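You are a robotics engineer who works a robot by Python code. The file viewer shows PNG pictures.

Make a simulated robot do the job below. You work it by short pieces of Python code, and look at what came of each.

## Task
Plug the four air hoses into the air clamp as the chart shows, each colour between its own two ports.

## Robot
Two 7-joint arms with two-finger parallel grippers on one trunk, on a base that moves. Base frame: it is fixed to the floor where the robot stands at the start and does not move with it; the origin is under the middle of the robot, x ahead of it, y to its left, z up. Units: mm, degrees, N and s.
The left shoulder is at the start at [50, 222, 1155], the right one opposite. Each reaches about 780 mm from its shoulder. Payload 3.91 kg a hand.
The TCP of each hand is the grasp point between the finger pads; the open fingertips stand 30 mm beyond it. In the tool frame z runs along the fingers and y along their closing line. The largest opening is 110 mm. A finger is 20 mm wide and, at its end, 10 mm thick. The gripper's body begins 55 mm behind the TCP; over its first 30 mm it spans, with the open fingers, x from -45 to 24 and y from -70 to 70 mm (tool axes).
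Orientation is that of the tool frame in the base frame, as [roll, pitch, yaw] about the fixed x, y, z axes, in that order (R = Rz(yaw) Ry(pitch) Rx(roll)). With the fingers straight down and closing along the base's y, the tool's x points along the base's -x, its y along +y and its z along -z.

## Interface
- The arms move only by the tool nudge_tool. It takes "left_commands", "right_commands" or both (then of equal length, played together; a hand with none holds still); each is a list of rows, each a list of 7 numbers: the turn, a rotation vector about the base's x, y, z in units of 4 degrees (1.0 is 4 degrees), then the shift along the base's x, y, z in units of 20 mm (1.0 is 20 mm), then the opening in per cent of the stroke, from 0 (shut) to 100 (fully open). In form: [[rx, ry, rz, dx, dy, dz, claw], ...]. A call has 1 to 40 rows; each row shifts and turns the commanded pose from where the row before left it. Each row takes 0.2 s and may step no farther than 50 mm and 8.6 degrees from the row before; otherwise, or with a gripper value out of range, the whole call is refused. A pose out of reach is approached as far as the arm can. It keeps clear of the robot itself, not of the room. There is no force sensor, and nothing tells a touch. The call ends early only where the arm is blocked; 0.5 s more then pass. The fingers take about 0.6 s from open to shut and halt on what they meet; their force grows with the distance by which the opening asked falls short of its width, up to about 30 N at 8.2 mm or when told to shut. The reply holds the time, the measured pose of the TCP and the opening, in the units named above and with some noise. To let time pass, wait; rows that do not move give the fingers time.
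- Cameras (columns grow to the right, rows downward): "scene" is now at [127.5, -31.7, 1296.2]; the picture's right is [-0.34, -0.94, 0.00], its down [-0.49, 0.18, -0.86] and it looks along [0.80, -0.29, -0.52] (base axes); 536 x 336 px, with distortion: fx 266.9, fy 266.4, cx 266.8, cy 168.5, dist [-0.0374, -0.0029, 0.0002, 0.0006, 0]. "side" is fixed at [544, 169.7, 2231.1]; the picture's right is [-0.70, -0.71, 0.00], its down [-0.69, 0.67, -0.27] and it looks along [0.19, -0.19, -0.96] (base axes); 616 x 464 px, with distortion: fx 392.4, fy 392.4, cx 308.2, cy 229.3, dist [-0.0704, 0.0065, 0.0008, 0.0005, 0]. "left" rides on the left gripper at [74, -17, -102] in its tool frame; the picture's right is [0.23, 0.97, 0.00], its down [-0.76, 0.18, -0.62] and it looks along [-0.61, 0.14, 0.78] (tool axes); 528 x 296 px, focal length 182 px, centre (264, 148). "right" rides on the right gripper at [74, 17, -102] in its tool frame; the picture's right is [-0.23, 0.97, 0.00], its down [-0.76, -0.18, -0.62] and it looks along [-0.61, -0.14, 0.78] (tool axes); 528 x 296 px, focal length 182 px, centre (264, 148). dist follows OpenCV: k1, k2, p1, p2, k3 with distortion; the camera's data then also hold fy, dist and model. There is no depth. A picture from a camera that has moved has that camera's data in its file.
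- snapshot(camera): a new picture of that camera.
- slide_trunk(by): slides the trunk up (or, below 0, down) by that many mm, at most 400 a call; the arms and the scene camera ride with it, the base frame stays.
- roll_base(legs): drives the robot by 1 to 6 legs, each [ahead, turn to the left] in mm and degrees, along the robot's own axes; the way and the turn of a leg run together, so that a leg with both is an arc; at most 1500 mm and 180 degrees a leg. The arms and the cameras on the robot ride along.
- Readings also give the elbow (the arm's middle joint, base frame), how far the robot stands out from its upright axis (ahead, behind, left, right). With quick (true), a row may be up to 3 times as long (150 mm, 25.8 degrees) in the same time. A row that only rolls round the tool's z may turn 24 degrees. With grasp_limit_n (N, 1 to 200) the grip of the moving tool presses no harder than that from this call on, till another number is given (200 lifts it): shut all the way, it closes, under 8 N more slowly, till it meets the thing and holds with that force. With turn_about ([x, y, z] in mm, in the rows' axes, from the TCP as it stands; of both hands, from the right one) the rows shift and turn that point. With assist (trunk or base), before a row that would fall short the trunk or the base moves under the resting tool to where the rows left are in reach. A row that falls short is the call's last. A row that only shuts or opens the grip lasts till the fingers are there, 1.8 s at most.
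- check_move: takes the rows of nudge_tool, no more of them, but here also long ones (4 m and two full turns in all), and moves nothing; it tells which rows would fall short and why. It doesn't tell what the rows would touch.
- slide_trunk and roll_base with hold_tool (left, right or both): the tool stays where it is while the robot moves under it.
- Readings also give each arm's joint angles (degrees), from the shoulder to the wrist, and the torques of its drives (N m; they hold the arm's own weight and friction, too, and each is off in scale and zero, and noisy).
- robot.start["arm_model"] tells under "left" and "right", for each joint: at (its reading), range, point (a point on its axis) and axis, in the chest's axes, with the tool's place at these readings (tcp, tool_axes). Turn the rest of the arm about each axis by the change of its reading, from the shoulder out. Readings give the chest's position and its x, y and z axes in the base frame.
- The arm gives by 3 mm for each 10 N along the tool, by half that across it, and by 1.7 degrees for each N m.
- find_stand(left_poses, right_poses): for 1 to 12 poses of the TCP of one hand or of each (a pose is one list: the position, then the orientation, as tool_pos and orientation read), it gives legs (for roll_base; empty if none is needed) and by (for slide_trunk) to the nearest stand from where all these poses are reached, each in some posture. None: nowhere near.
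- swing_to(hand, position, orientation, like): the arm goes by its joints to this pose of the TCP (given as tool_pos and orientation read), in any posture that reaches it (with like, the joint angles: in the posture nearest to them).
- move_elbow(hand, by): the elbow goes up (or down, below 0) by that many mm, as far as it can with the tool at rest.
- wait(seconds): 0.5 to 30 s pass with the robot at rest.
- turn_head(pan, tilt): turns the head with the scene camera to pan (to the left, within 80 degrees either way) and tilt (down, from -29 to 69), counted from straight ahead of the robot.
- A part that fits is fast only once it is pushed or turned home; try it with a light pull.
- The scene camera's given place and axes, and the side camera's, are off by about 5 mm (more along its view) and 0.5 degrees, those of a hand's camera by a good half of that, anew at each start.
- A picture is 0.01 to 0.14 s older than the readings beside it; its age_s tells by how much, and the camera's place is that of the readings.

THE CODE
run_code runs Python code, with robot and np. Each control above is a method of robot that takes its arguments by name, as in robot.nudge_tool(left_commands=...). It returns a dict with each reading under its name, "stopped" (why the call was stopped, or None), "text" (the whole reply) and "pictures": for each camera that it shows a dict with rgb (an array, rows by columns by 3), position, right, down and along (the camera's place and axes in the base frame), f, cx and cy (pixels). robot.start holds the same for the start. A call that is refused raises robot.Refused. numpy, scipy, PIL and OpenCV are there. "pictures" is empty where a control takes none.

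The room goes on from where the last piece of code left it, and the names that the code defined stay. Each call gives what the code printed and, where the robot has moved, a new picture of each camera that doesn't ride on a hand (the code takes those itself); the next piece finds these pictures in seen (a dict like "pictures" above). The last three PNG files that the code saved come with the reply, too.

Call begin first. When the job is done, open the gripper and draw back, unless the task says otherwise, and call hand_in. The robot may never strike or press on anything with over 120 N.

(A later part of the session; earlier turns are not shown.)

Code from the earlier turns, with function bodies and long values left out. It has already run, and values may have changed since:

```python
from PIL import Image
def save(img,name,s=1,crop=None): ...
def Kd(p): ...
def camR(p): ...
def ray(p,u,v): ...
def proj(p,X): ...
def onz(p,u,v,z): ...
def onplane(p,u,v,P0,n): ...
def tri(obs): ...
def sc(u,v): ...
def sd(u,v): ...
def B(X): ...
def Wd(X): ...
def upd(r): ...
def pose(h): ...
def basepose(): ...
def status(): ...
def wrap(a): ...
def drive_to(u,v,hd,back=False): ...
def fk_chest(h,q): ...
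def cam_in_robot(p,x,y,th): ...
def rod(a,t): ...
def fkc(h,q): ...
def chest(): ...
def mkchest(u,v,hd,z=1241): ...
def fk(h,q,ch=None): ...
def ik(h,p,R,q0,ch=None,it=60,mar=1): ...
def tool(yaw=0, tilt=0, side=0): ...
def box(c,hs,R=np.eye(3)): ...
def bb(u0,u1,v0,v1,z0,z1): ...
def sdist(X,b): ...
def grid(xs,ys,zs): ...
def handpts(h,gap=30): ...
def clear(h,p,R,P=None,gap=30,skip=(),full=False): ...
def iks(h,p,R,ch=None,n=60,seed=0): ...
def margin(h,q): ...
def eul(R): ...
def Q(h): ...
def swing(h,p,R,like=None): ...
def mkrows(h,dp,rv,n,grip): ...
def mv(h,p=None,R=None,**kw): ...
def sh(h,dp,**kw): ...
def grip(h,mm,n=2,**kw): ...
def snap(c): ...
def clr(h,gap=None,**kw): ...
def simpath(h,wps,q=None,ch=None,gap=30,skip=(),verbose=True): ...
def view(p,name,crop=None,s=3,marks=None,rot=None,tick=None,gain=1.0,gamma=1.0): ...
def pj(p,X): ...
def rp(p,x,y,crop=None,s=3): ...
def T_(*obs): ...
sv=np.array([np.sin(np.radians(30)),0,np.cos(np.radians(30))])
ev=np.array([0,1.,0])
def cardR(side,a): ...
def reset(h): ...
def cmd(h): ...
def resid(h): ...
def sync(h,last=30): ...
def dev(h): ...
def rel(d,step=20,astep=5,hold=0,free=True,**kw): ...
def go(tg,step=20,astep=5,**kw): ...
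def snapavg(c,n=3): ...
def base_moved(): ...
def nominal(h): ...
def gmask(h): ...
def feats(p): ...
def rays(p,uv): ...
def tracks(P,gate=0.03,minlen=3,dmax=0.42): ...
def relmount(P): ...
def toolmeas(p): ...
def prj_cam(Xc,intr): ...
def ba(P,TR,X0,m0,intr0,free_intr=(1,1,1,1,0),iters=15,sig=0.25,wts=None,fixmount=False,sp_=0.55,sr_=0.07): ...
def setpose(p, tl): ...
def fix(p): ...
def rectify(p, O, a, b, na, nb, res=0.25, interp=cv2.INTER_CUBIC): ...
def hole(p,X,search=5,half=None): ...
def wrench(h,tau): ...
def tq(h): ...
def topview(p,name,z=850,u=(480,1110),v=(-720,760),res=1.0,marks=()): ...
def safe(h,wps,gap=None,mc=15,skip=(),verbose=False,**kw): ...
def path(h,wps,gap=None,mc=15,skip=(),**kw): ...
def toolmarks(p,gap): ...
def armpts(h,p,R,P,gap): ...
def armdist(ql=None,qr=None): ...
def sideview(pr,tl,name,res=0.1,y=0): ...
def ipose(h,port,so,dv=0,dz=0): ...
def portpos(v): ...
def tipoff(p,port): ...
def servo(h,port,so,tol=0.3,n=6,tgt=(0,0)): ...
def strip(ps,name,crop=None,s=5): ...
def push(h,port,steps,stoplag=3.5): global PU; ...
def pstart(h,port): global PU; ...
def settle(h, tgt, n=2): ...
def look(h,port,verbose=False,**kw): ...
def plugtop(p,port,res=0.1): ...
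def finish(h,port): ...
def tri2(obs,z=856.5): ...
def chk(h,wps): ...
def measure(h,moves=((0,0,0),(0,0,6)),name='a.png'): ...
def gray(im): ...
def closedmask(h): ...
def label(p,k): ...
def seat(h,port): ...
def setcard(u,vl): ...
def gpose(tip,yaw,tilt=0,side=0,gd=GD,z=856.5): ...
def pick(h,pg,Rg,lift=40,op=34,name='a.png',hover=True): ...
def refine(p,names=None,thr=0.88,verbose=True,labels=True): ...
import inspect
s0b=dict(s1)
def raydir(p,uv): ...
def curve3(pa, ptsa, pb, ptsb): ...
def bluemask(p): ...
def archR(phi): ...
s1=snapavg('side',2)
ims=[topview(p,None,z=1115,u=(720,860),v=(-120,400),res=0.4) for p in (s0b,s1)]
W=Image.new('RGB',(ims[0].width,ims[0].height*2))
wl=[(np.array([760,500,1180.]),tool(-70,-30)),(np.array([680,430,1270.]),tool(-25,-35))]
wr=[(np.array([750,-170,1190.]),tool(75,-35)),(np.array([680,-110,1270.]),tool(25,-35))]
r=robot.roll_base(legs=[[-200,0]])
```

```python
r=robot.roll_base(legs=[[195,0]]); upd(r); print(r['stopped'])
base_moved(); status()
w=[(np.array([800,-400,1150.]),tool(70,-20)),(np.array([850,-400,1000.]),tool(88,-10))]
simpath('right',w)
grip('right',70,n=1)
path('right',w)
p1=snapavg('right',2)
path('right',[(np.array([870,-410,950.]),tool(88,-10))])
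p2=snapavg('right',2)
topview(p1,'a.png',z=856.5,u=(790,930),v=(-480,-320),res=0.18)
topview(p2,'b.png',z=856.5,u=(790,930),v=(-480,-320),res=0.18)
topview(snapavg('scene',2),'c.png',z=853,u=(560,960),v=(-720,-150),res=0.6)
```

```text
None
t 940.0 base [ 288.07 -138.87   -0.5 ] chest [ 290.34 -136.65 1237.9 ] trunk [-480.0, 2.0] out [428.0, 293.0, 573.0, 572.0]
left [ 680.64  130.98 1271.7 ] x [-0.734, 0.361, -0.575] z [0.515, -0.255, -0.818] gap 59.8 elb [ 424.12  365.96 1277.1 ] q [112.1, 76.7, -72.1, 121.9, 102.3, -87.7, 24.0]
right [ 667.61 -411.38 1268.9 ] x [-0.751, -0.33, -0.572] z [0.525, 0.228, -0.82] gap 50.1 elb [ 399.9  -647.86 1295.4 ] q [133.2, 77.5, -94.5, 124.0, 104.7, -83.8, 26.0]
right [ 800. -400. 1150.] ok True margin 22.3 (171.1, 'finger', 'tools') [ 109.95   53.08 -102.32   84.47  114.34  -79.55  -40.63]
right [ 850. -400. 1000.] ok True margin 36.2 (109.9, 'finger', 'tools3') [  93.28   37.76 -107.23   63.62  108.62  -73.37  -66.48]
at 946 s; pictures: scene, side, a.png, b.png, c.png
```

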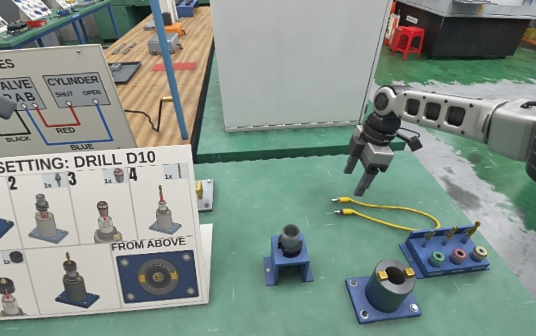

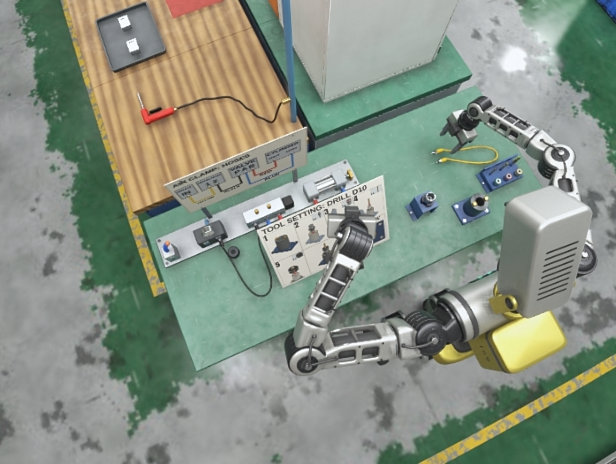

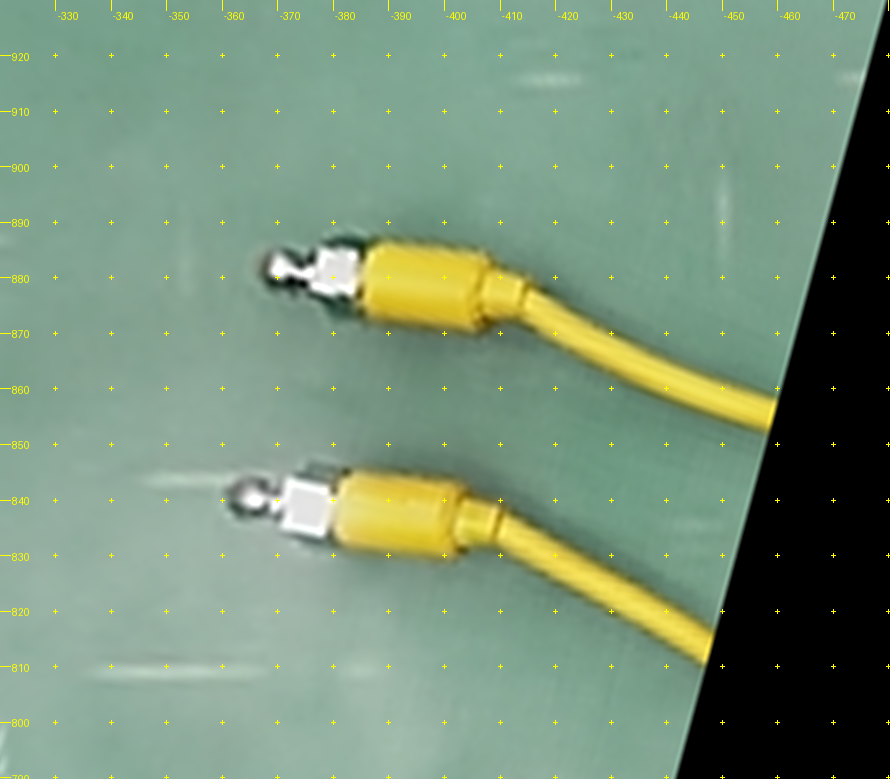

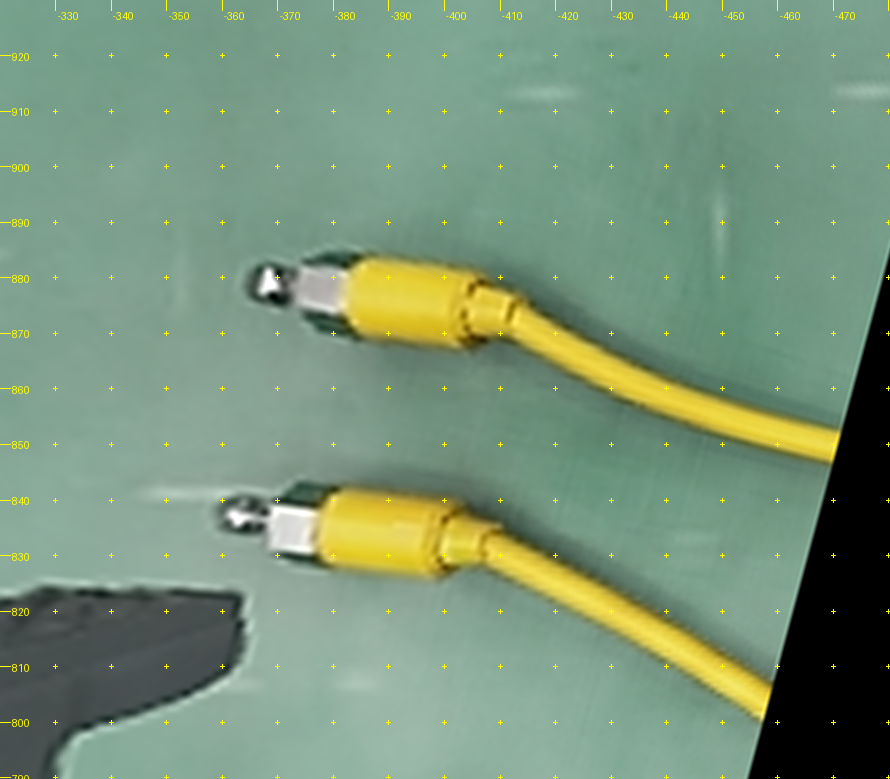

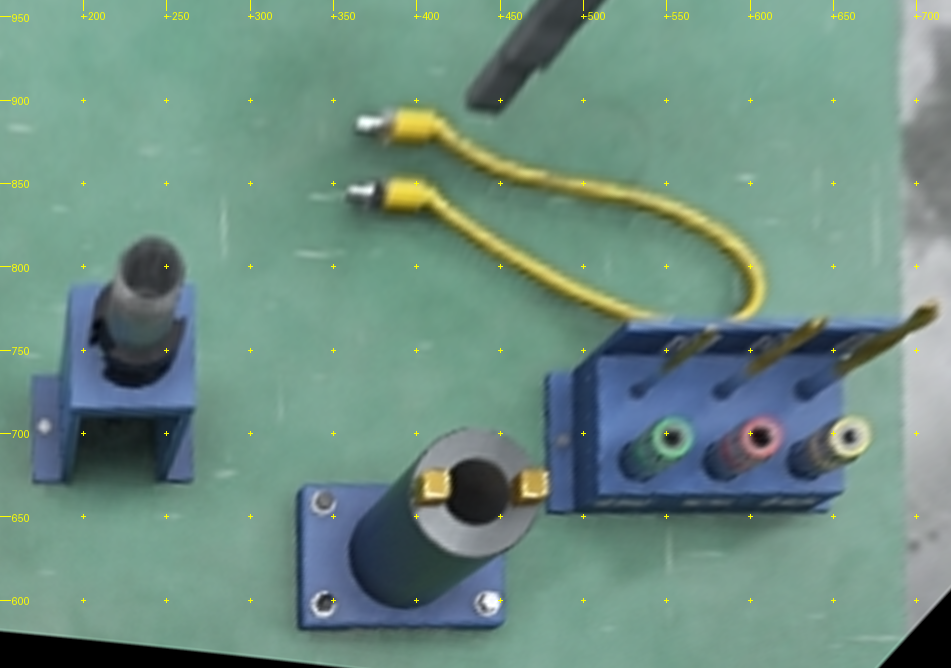

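```python
pg,Rg=gpose((880.0,-365.0),85,-15)
print(pg,Rg.round(2), pg+Rg[:,2]*30+Rg[:,0]*10)
simpath('right',[(pg+[0,0,40],Rg),(pg,Rg),(pg+[0,0,150],Rg),(np.array([830,-450,1200.]),tool(70,-35)),(np.array([800,-450,1420.]),tool(40,-55))],skip=('bench',))
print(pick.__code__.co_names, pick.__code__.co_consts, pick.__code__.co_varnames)
grip('right',34,n=2)
path('right',[(pg+[0,0,25],Rg)],skip=('bench',))
p3=snapavg('right',2)
tip=np.array([880,-365,856.5]); ax=np.array([np.cos(np.radians(85)),np.sin(np.radians(85)),0])
topview(p3,'a.png',z=856.5,u=(820,930),v=(-460,-330),res=0.15,marks=[[tip[:2],(tip-ax*49)[:2]]])
```

```text
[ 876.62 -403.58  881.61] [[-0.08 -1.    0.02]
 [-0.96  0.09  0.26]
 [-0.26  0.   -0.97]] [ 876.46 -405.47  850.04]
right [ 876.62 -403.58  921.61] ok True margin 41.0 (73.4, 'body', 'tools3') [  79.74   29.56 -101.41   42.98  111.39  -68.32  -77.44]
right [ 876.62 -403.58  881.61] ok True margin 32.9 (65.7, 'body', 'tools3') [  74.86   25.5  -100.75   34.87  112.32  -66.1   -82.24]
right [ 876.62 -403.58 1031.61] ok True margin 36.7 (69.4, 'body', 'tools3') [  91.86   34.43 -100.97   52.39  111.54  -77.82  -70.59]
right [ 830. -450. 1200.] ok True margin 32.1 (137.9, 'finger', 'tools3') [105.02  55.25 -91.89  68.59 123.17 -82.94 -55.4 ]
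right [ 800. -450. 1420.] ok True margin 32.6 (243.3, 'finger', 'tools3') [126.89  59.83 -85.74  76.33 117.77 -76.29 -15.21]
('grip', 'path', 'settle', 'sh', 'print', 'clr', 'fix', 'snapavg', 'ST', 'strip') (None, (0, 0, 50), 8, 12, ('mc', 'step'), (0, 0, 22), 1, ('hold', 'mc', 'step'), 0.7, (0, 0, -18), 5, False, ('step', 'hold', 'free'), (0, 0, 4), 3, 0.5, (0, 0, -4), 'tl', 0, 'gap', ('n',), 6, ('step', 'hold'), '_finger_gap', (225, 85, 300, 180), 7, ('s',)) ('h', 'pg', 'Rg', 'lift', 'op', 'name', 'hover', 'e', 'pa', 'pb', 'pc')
at 948 s; pictures: scene, side, a.png
```

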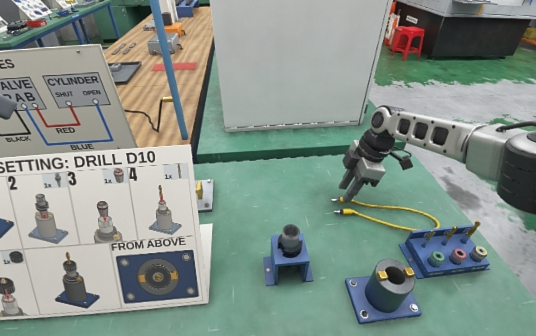

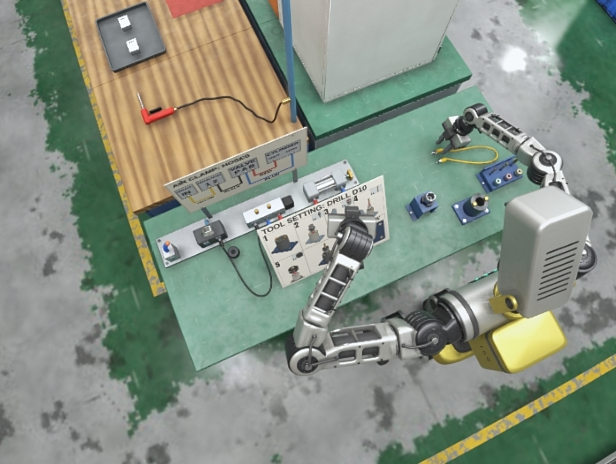

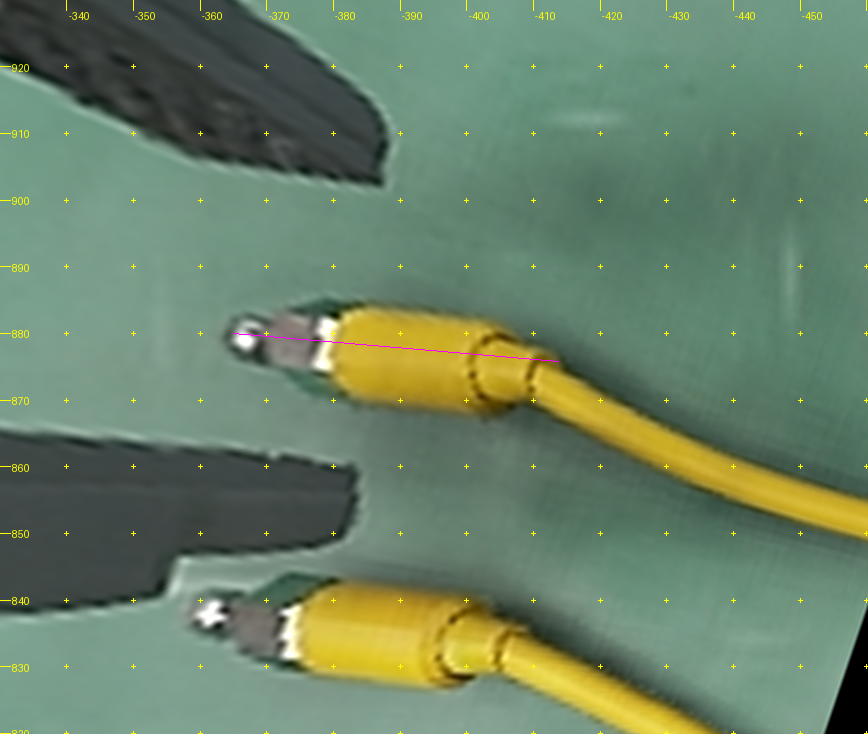

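```python
pg=pg+[-1,1.0,1.0]
pick('right',pg,Rg,hover=False)
status()
```

```text
settle [ 1.65  0.34 -0.24]
settle [ 1.35  1.09 -0.72]
[(5.8, 'finger', 'bench'), (67.5, 'body', 'tools3'), (77.8, 'cam', 'tools3')]
[ 875.27 -401.88  882.91] [ 875.62 -402.58  882.61]
gap 13.6
gap 13.6
t 954.0 base [ 290.41 -135.67   -0.5 ] chest [ 290.84 -137.43 1239.2 ] trunk [-480.0, 2.0] out [645.0, 293.0, 573.0, 416.0]
left [ 680.54  130.94 1272.  ] x [-0.734, 0.361, -0.575] z [0.516, -0.254, -0.818] gap 59.8 elb [ 425.65  368.76 1275.6 ] q [112.1, 76.7, -72.1, 121.9, 102.3, -87.7, 24.0]
right [ 876.6  -400.76  922.8 ] x [-0.082, -0.962, -0.261] z [0.021, 0.26, -0.965] gap 13.6 elb [ 599.5  -493.55 1188.7 ] q [81.0, 30.0, -103.0, 44.4, 112.6, -68.1, -76.7]
at 954 s; pictures: scene, side, a.png
```

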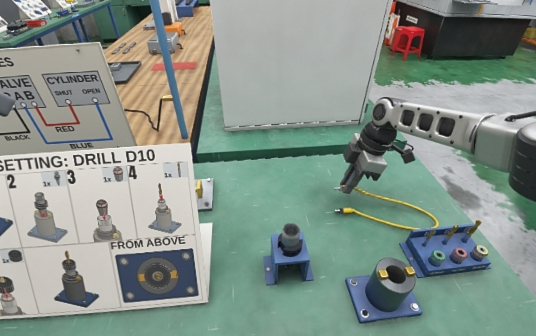

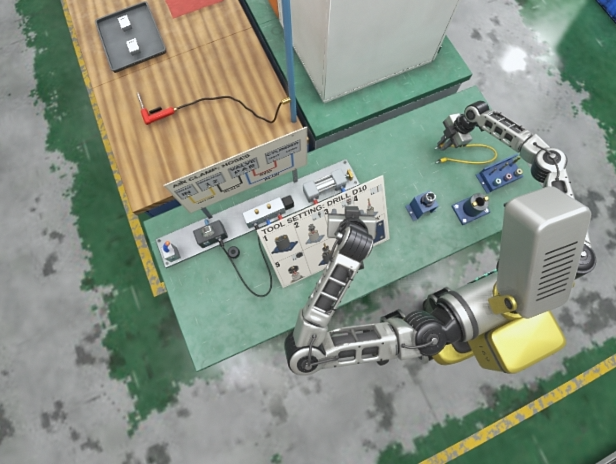

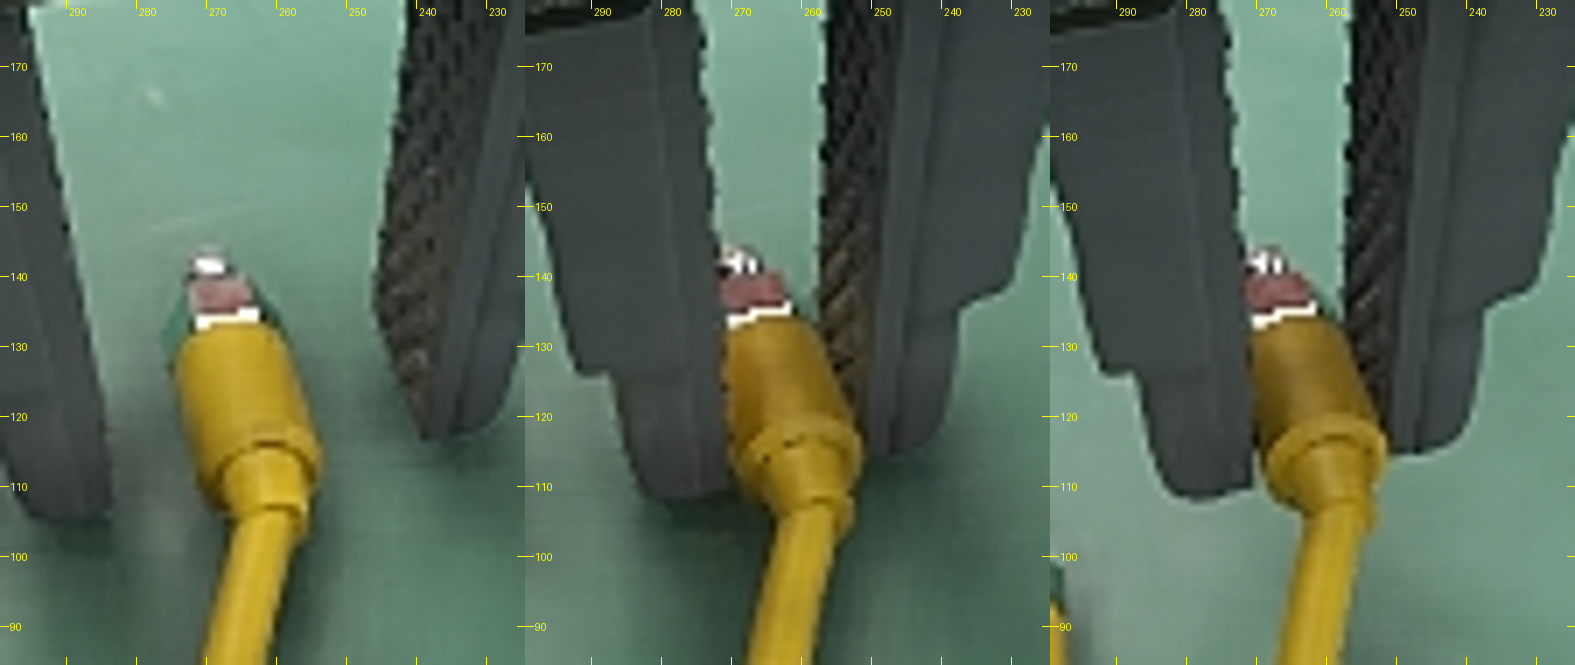

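```python
path('right',[(np.array([872,-390,1050.]),tool(85,-22)),(np.array([868,-385,1180.]),tool(78,-35))],step=14)
view(snap('scene'),'a.png',crop=(250,60,536,336),s=3)
path('right',[(np.array([865,-385,1300.]),tool(65,-48))],step=12)
view(snap('scene'),'b.png',crop=(250,0,536,336),s=3)
status()
```

```text
t 962.7 base [ 290.41 -135.67   -0.5 ] chest [ 289.6 -138.1 1238.3] trunk [-480.0, 2.0] out [616.0, 293.0, 573.0, 483.0]
left [ 680.58  130.85 1271.9 ] x [-0.733, 0.362, -0.575] z [0.516, -0.253, -0.818] gap 59.8 elb [ 425.    367.34 1274.9 ] q [110.9, 76.6, -70.7, 121.9, 102.2, -88.0, 24.0]
right [ 862.08 -384.47 1299.9 ] x [-0.283, -0.605, -0.744] z [0.308, 0.678, -0.668] gap 13.6 elb [ 542.98 -564.11 1316.3 ] q [110.7, 46.1, -87.2, 60.6, 129.7, -79.4, -45.9]
at 963 s; pictures: scene, side, a.png, b.png
```

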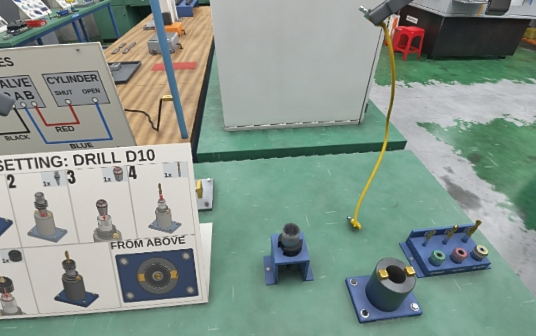

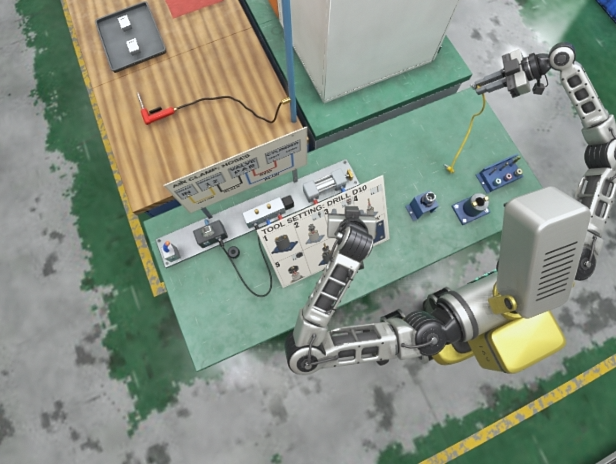

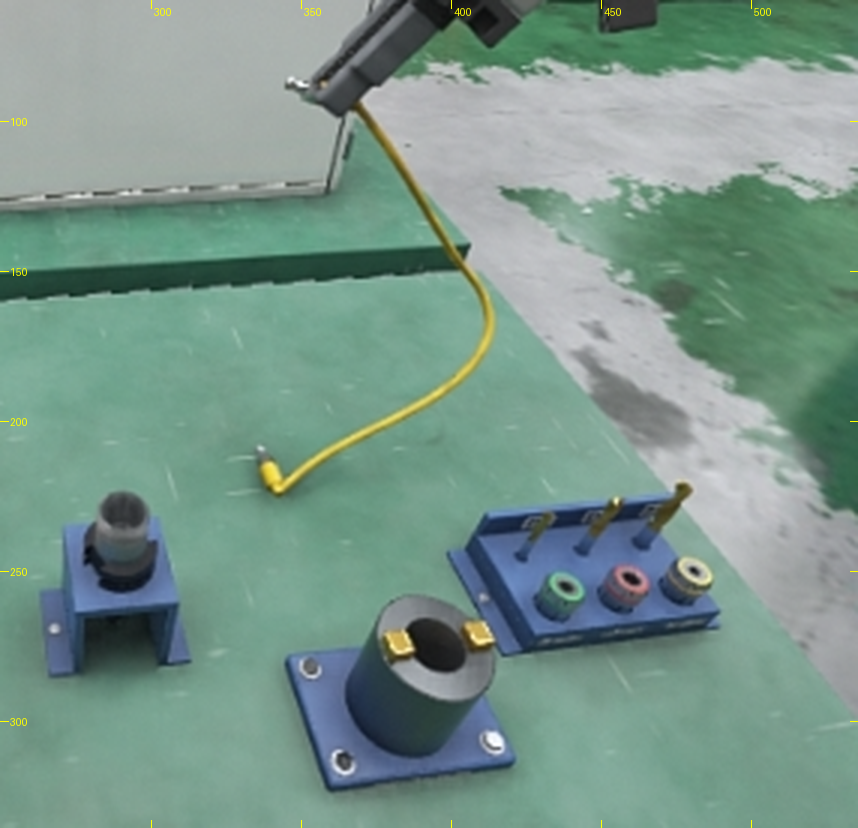

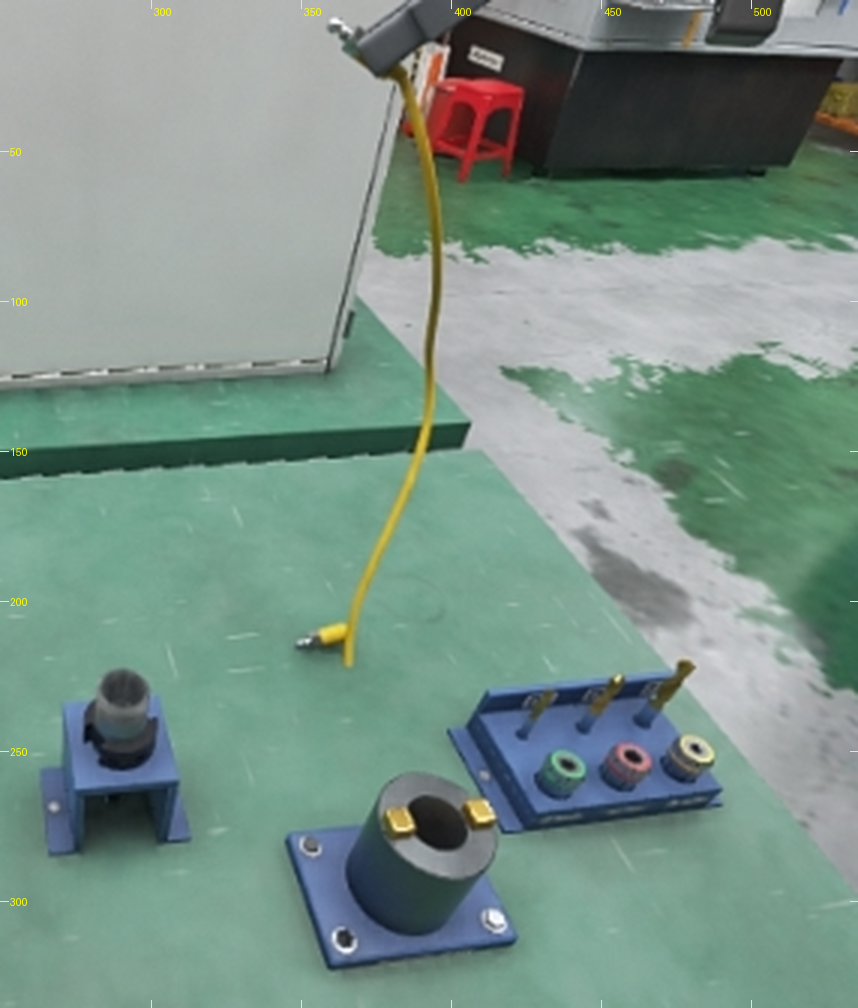

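```python
path('right',[(np.array([850,-385,1420.]),tool(55,-58)),(np.array([830,-380,1500.]),tool(45,-65))],step=12)
upd(robot.wait(seconds=4))
path('right',[(np.array([720,-300,1510.]),tool(35,-65))],step=8)
upd(robot.wait(seconds=3))
view(snap('scene'),'a.png',s=2)
status()
```

```text
t 982.1 base [ 290.41 -135.67   -0.5 ] chest [ 290.43 -137.47 1239.1 ] trunk [-480.0, 2.0] out [464.0, 293.0, 573.0, 503.0]
left [ 680.64  130.98 1271.9 ] x [-0.733, 0.362, -0.575] z [0.515, -0.255, -0.818] gap 59.8 elb [ 425.98  368.13 1277.4 ] q [110.8, 76.7, -70.7, 121.9, 102.1, -87.9, 24.0]
right [ 717.8  -298.72 1511.1 ] x [-0.348, -0.24, -0.906] z [0.741, 0.522, -0.423] gap 13.5 elb [ 449.5  -578.79 1403.8 ] q [145.4, 50.9, -89.5, 94.5, 111.6, -65.9, 21.0]
at 983 s; pictures: scene, side, a.png
```

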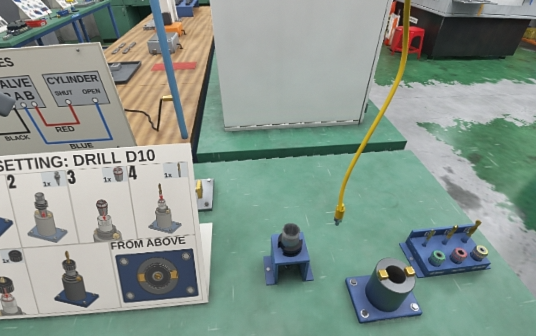

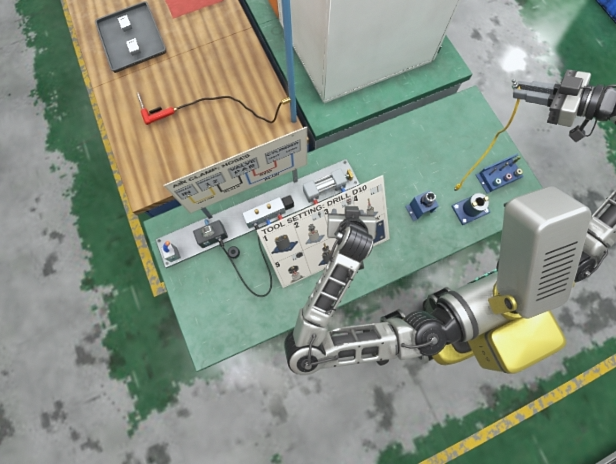

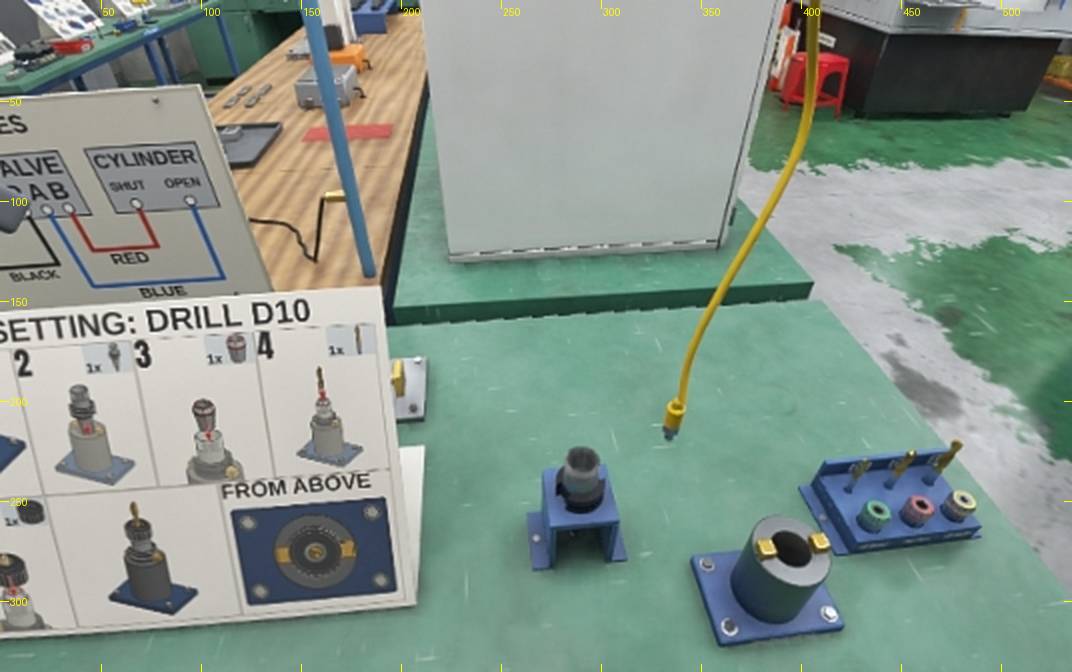

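```python
r=robot.roll_base(legs=[[-200,0]]); upd(r); print(r['stopped'])
upd(robot.wait(seconds=2))
drive_to(92,400,0)
upd(robot.wait(seconds=3))
base_moved(); status()
```

```text
None
[[0.0, 90.35155772889362], [532.9375182018293, 0.0], [0.0, -89.65155772889361]]
t 1003.2 base [ 95.1  393.44  -0.6 ] chest [  92.09  394.36 1238.4 ] trunk [-481.0, 2.0] out [465.0, 293.0, 573.0, 503.0]
left [ 483.78  661.96 1270.4 ] x [-0.732, 0.365, -0.575] z [0.514, -0.258, -0.818] gap 59.8 elb [ 231.    896.93 1275.  ] q [110.6, 76.7, -70.6, 122.0, 102.1, -88.0, 24.1]
right [ 519.44  231.71 1510.3 ] x [-0.349, -0.239, -0.906] z [0.743, 0.519, -0.423] gap 13.5 elb [ 251.91  -48.71 1404.  ] q [145.2, 50.9, -89.2, 94.4, 111.5, -66.1, 20.9]
at 1003 s; pictures: scene, side
```

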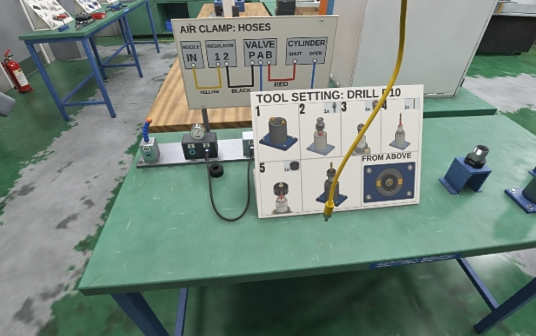

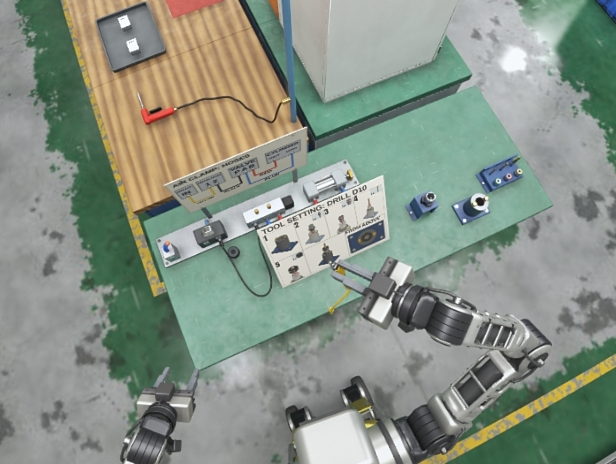

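```python
wl=[(np.array([500,860,1230.]),tool(-20,-30))]
wr=[(np.array([500,500,1480.]),tool(40,-65))]
simpath('left',wl); simpath('right',wr)
path('left',wl); path('right',wr,step=10)
print(armdist())
upd(robot.wait(seconds=2))
r=robot.roll_base(legs=[[195,0]]); upd(r); print(r['stopped'])
upd(robot.wait(seconds=3))
base_moved()
upd(robot.turn_head(pan=20,tilt=48))
status()
```

```text
left [ 500.  860. 1230.] ok True margin 23.0 (361.0, 'finger', 'bench') [105.35  90.64 -74.69  98.1   99.84 -90.77  -9.09]
right [ 500.  500. 1480.] ok True margin 23.2 (433.1, 'finger', 'card') [146.78  13.51 -92.39  87.39 100.46 -52.56  49.64]
295.27023828598817
None
t 1024.3 base [287.53 390.82  -0.9 ] chest [ 286.25  391.42 1237.8 ] trunk [-480.0, 2.0] out [443.0, 293.0, 570.0, 327.0]
left [ 690.41  857.97 1228.7 ] x [-0.815, 0.297, -0.497] z [0.468, -0.167, -0.868] gap 59.8 elb [ 353.45  913.11 1248.8 ] q [101.4, 91.0, -70.7, 98.6, 99.7, -90.8, -9.0]
right [ 696.23  498.68 1479.8 ] x [-0.321, -0.274, -0.906] z [0.693, 0.585, -0.423] gap 13.5 elb [ 496.01  118.46 1480.8 ] q [146.2, 13.3, -92.0, 87.0, 100.0, -52.9, 49.3]
at 1024 s; pictures: scene, side
```

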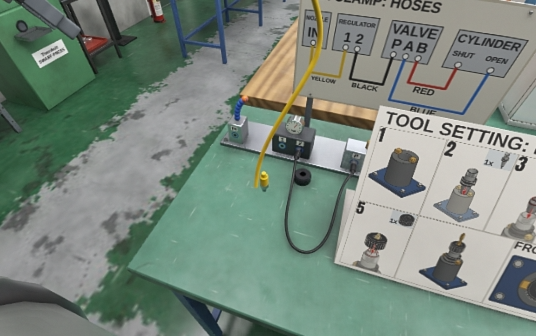

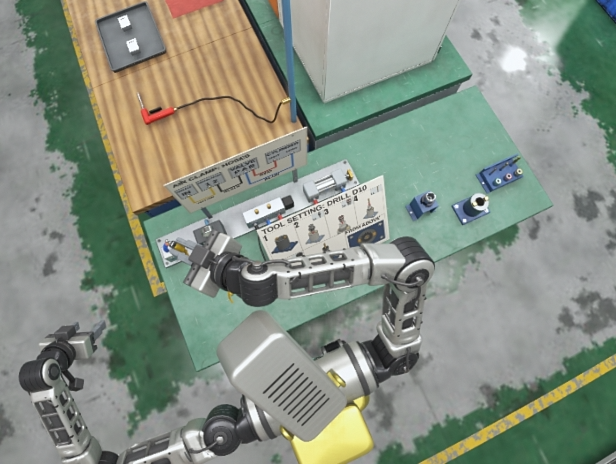

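```python
wr=[(np.array([770,620,1420.]),tool(40,-62))]
simpath('right',wr)
path('right',wr,step=8)
upd(robot.wait(seconds=4))
ps=snap('scene'); pd=snap('side')
view(ps,'a.png',crop=(150,60,400,280),s=4); view(pd,'b.png',crop=(130,200,290,370),s=5)
status()
```

```text
right [ 770.  620. 1420.] ok True margin 10.1 (243.9, 'finger', 'hchart') [135.23 -12.92 -95.68  56.31  98.89 -49.36  41.73]
t 1036.3 base [287.53 390.82  -0.9 ] chest [ 286.58  391.11 1238.2 ] trunk [-480.0, 2.0] out [516.0, 293.0, 570.0, 293.0]
left [ 690.38  858.06 1228.7 ] x [-0.815, 0.297, -0.497] z [0.468, -0.167, -0.868] gap 59.8 elb [ 354.62  910.77 1248.9 ] q [101.5, 90.9, -70.7, 98.5, 99.7, -90.9, -9.0]
right [ 770.35  620.14 1419.6 ] x [-0.356, -0.308, -0.882] z [0.675, 0.568, -0.471] gap 13.5 elb [ 538.47  249.8  1437.7 ] q [134.6, -12.6, -94.7, 56.7, 97.7, -49.9, 41.5]
at 1037 s; pictures: scene, side, a.png, b.png
```

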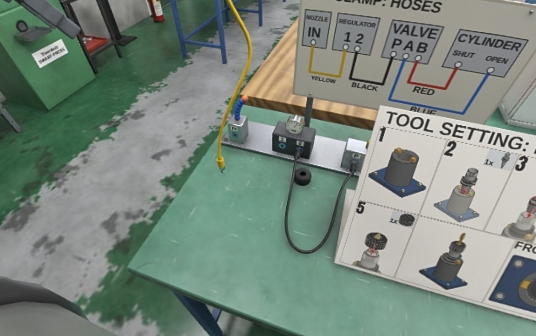

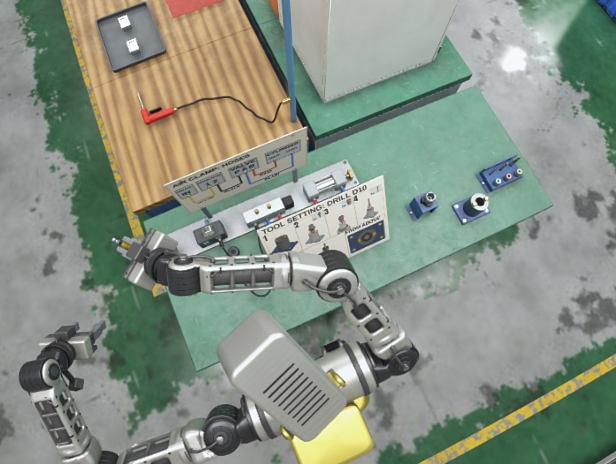

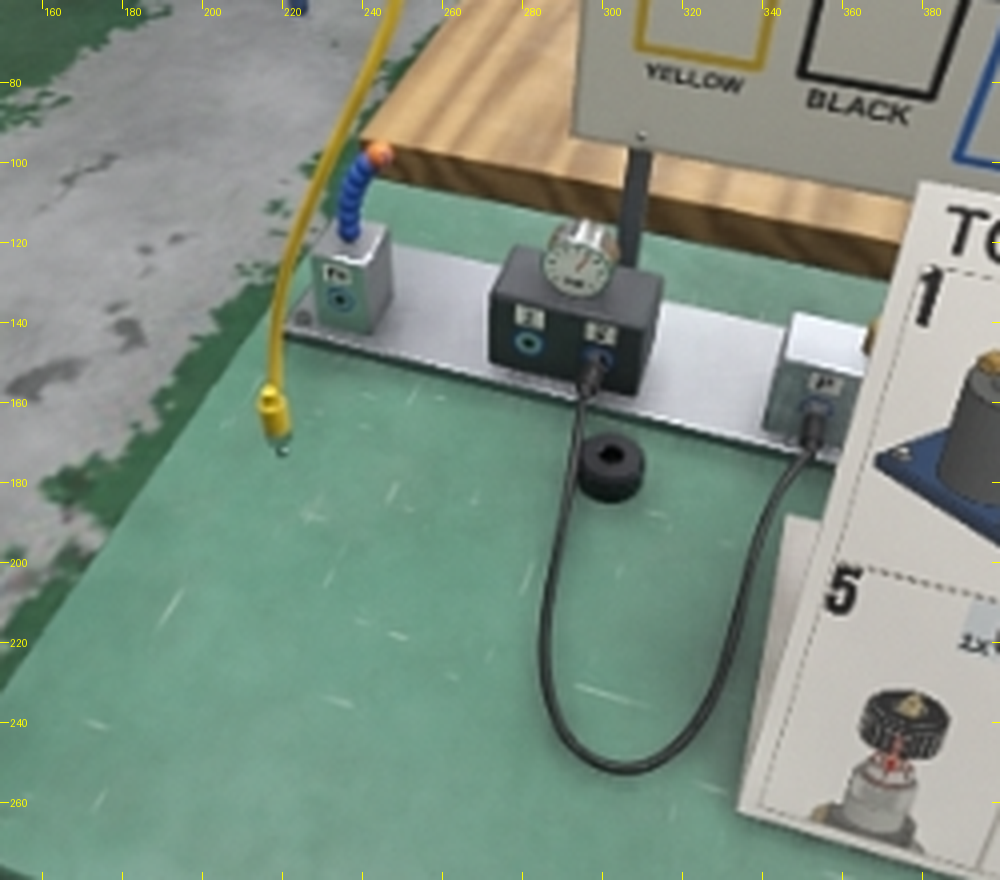

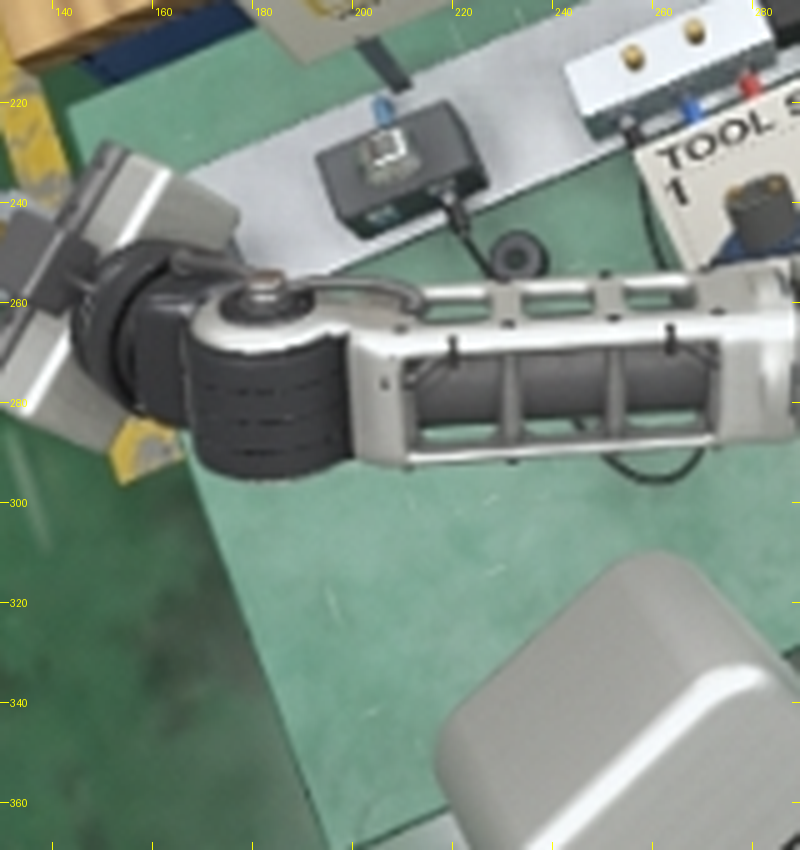

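```python
wl=[(np.array([680,870,1150.]),tool(-60,-35)),(np.array([660,860,1080.]),tool(-75,-35))]
simpath('left',wl)
grip('left',110,n=1)
path('left',wl)
pl=snap('left'); ps=snap('scene')
view(pl,'a.png',s=2,rot=True); view(ps,'b.png',crop=(150,60,400,280),s=4)
status()
```

```text
left [ 680.  870. 1150.] ok True margin 25.9 (282.6, 'finger', 'noztip') [ 94.02  92.51 -81.03  85.1  120.57 -87.92 -63.79]
left [ 660.  860. 1080.] ok True margin 27.9 (225.5, 'finger', 'bench') [ 87.92  92.76 -88.5   85.19 124.92 -84.89 -83.68]
t 1041.4 base [287.53 390.82  -0.9 ] chest [ 286.48  391.08 1238.2 ] trunk [-480.0, 2.0] out [516.0, 293.0, 631.0, 293.0]
left [ 660.19  859.31 1082.3 ] x [-0.211, 0.789, -0.576] z [0.149, -0.557, -0.817] gap 110.1 elb [ 344.59  909.95 1238.1 ] q [84.6, 92.7, -85.0, 85.1, 125.3, -85.0, -83.6]
right [ 770.25  620.11 1419.6 ] x [-0.356, -0.308, -0.882] z [0.675, 0.568, -0.471] gap 13.5 elb [ 538.47  249.8  1437.7 ] q [134.6, -12.6, -94.7, 56.7, 97.7, -49.9, 41.5]
at 1041 s; pictures: scene, side, a.png, b.png
```

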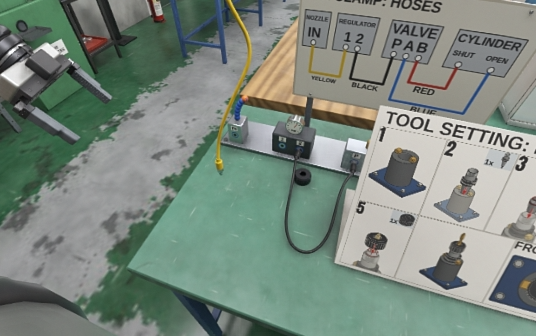

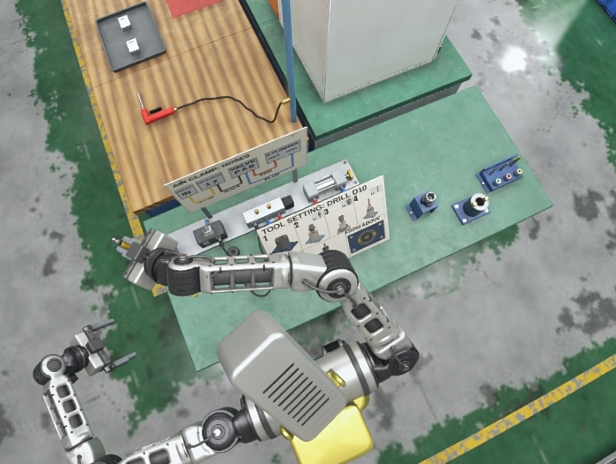

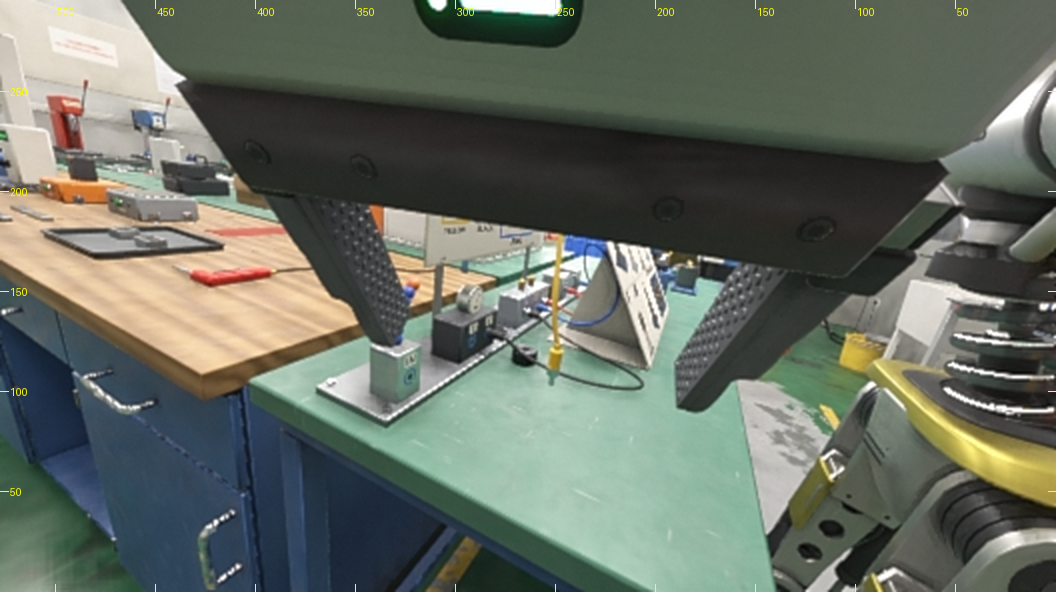

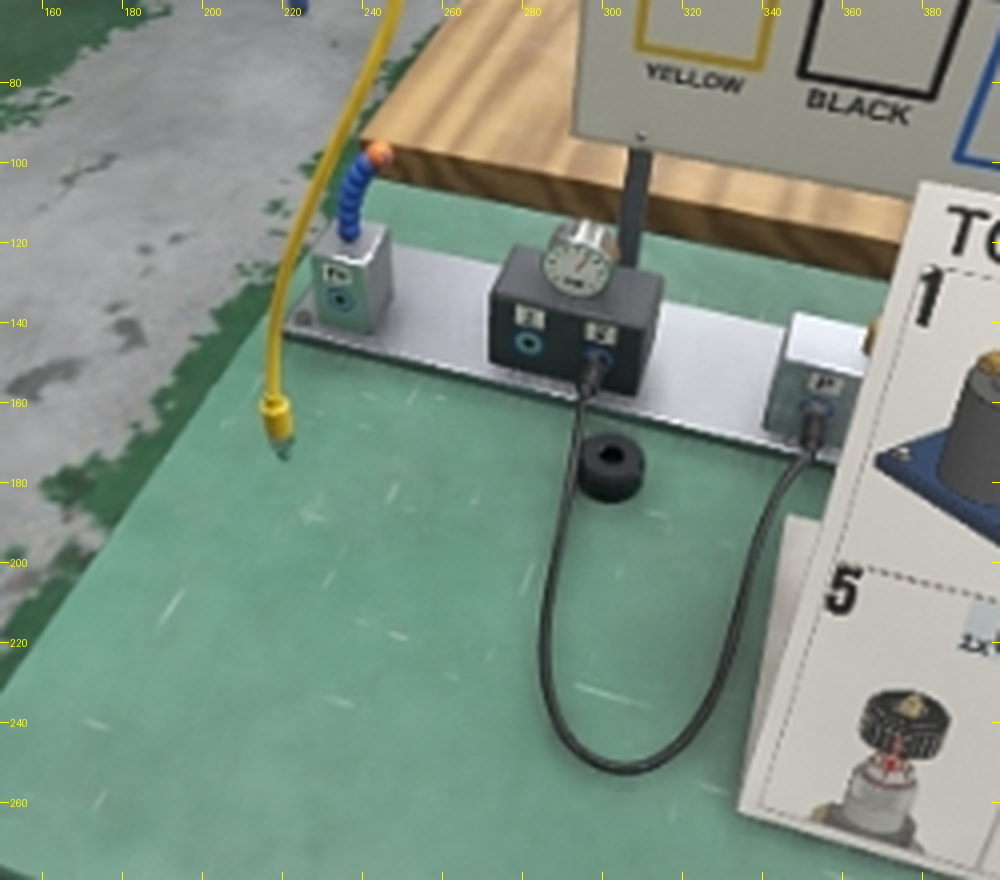

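```python
print(T_(rp(pl,552,383,s=2),(ps,150+286/4-.5,60+458/4-.5)))
print(T_(rp(pl,556,345,s=2),(ps,150+273/4-.5,60+393/4-.5)))
lay=[(np.array([790,650,1310.]),tool(30,-58)),(np.array([750,650,1265.]),tool(25,-55)),(np.array([690,640,1200.]),tool(20,-50)),(np.array([660,610,1090.]),tool(15,-38)),(np.array([680,580,980.]),tool(12,-25)),(np.array([710,560,920.]),tool(10,-15)),(np.array([715,560,883.]),tool(10,-15))]
simpath('right',lay,gap=14,skip=('bench',));
```

```text
(array([718.2 , 631.63, 923.93]), array([2.14, 2.14]))
(array([720.56, 633.54, 969.74]), array([2.6, 2.6]))
right [ 790.  650. 1310.] ok True margin 1.0 (191.1, 'finger', 'hchart') [121.39 -22.   -93.62  54.33  75.9  -57.01  58.84]
right [ 750.  650. 1265.] ok False margin 1.0 (195.6, 'finger', 'hchart') [114.26 -22.   -87.37  65.    62.35 -69.91  70.98]
right [ 690.  640. 1200.] ok False margin 1.0 (212.6, 'elbow', 'card') [103.81 -22.   -83.54  77.67  52.75 -86.44  84.34]
right [ 660.  610. 1090.] ok False margin 1.0 (165.9, 'elbow', 'card') [ 90.41 -22.   -90.02  83.93  52.38 -89.86  90.29]
right [680. 580. 980.] ok True margin 1.4 (120.3, 'elbow', 'rib1') [ 78.87 -18.04 -96.56  76.47  55.34 -82.12  85.86]
right [710. 560. 920.] ok True margin 5.4 (92.8, 'finger', 'nut') [ 72.64 -17.54 -96.96  62.32  61.35 -76.58  74.17]
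right [715. 560. 883.] ok True margin 3.8 (86.8, 'finger', 'nut') [ 68.72 -19.19 -99.52  56.09  59.66 -72.06  71.97]
at 1041 s; pictures: none, as the robot has not moved
```

```python
lay=[(np.array([820,630,1350.]),tool(50,-62)),(np.array([770,630,1300.]),tool(50,-60)),(np.array([715,620,1230.]),tool(50,-55)),(np.array([690,600,1110.]),tool(45,-45)),(np.array([700,575,990.]),tool(35,-30)),(np.array([715,560,920.]),tool(25,-18)),(np.array([718,560,884.]),tool(25,-15))]
simpath('right',lay,gap=14,skip=('bench',));
```

```text
right [ 820.  630. 1350.] ok True margin 10.3 (178.3, 'finger', 'hchart') [120.66 -12.69 -94.38  52.61  98.55 -40.36  24.86]
right [ 770.  630. 1300.] ok True margin 11.9 (181.6, 'finger', 'hchart') [ 125.12   -8.61 -101.93   72.34   88.73  -35.27   47.25]
right [ 715.  620. 1230.] ok True margin 14.9 (207.1, 'body', 'hchart') [ 127.7    -7.87 -106.99   88.66   77.12  -34.82   68.2 ]
right [ 690.  600. 1110.] ok True margin 10.1 (172.1, 'body', 'card') [ 121.06  -12.92 -114.41   94.73   68.14  -39.11   83.6 ]
right [700. 575. 990.] ok True margin 3.5 (131.4, 'body', 'card') [ 108.05  -19.47 -123.47   83.75   78.99  -42.41   79.  ]
right [715. 560. 920.] ok True margin 1.0 (90.3, 'finger', 'nut') [  93.96  -22.   -125.21   66.81   90.53  -49.94   67.82]
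right [718. 560. 884.] ok True margin 1.0 (81.8, 'body', 'nut') [  83.98  -22.   -121.96   58.26   86.64  -53.78   61.28]
at 1041 s; pictures: none, as the robot has not moved
```

```python
path('right',[(np.array([820,630,1400.]),tool(50,-62))],step=6)
upd(robot.wait(seconds=3))
view(snap('scene'),'c.png',crop=(130,60,380,300),s=3)
path('right',[lay[0]],step=8)
path('right',lay[1:3],step=8)
pl=snap('left'); ps=snap('scene')
view(pl,'a.png',crop=(130,0,400,180),s=4,rot=True); view(ps,'b.png',crop=(130,60,380,300),s=4)
```

```text
at 1055 s; pictures: scene, side, c.png, a.png, b.png
```

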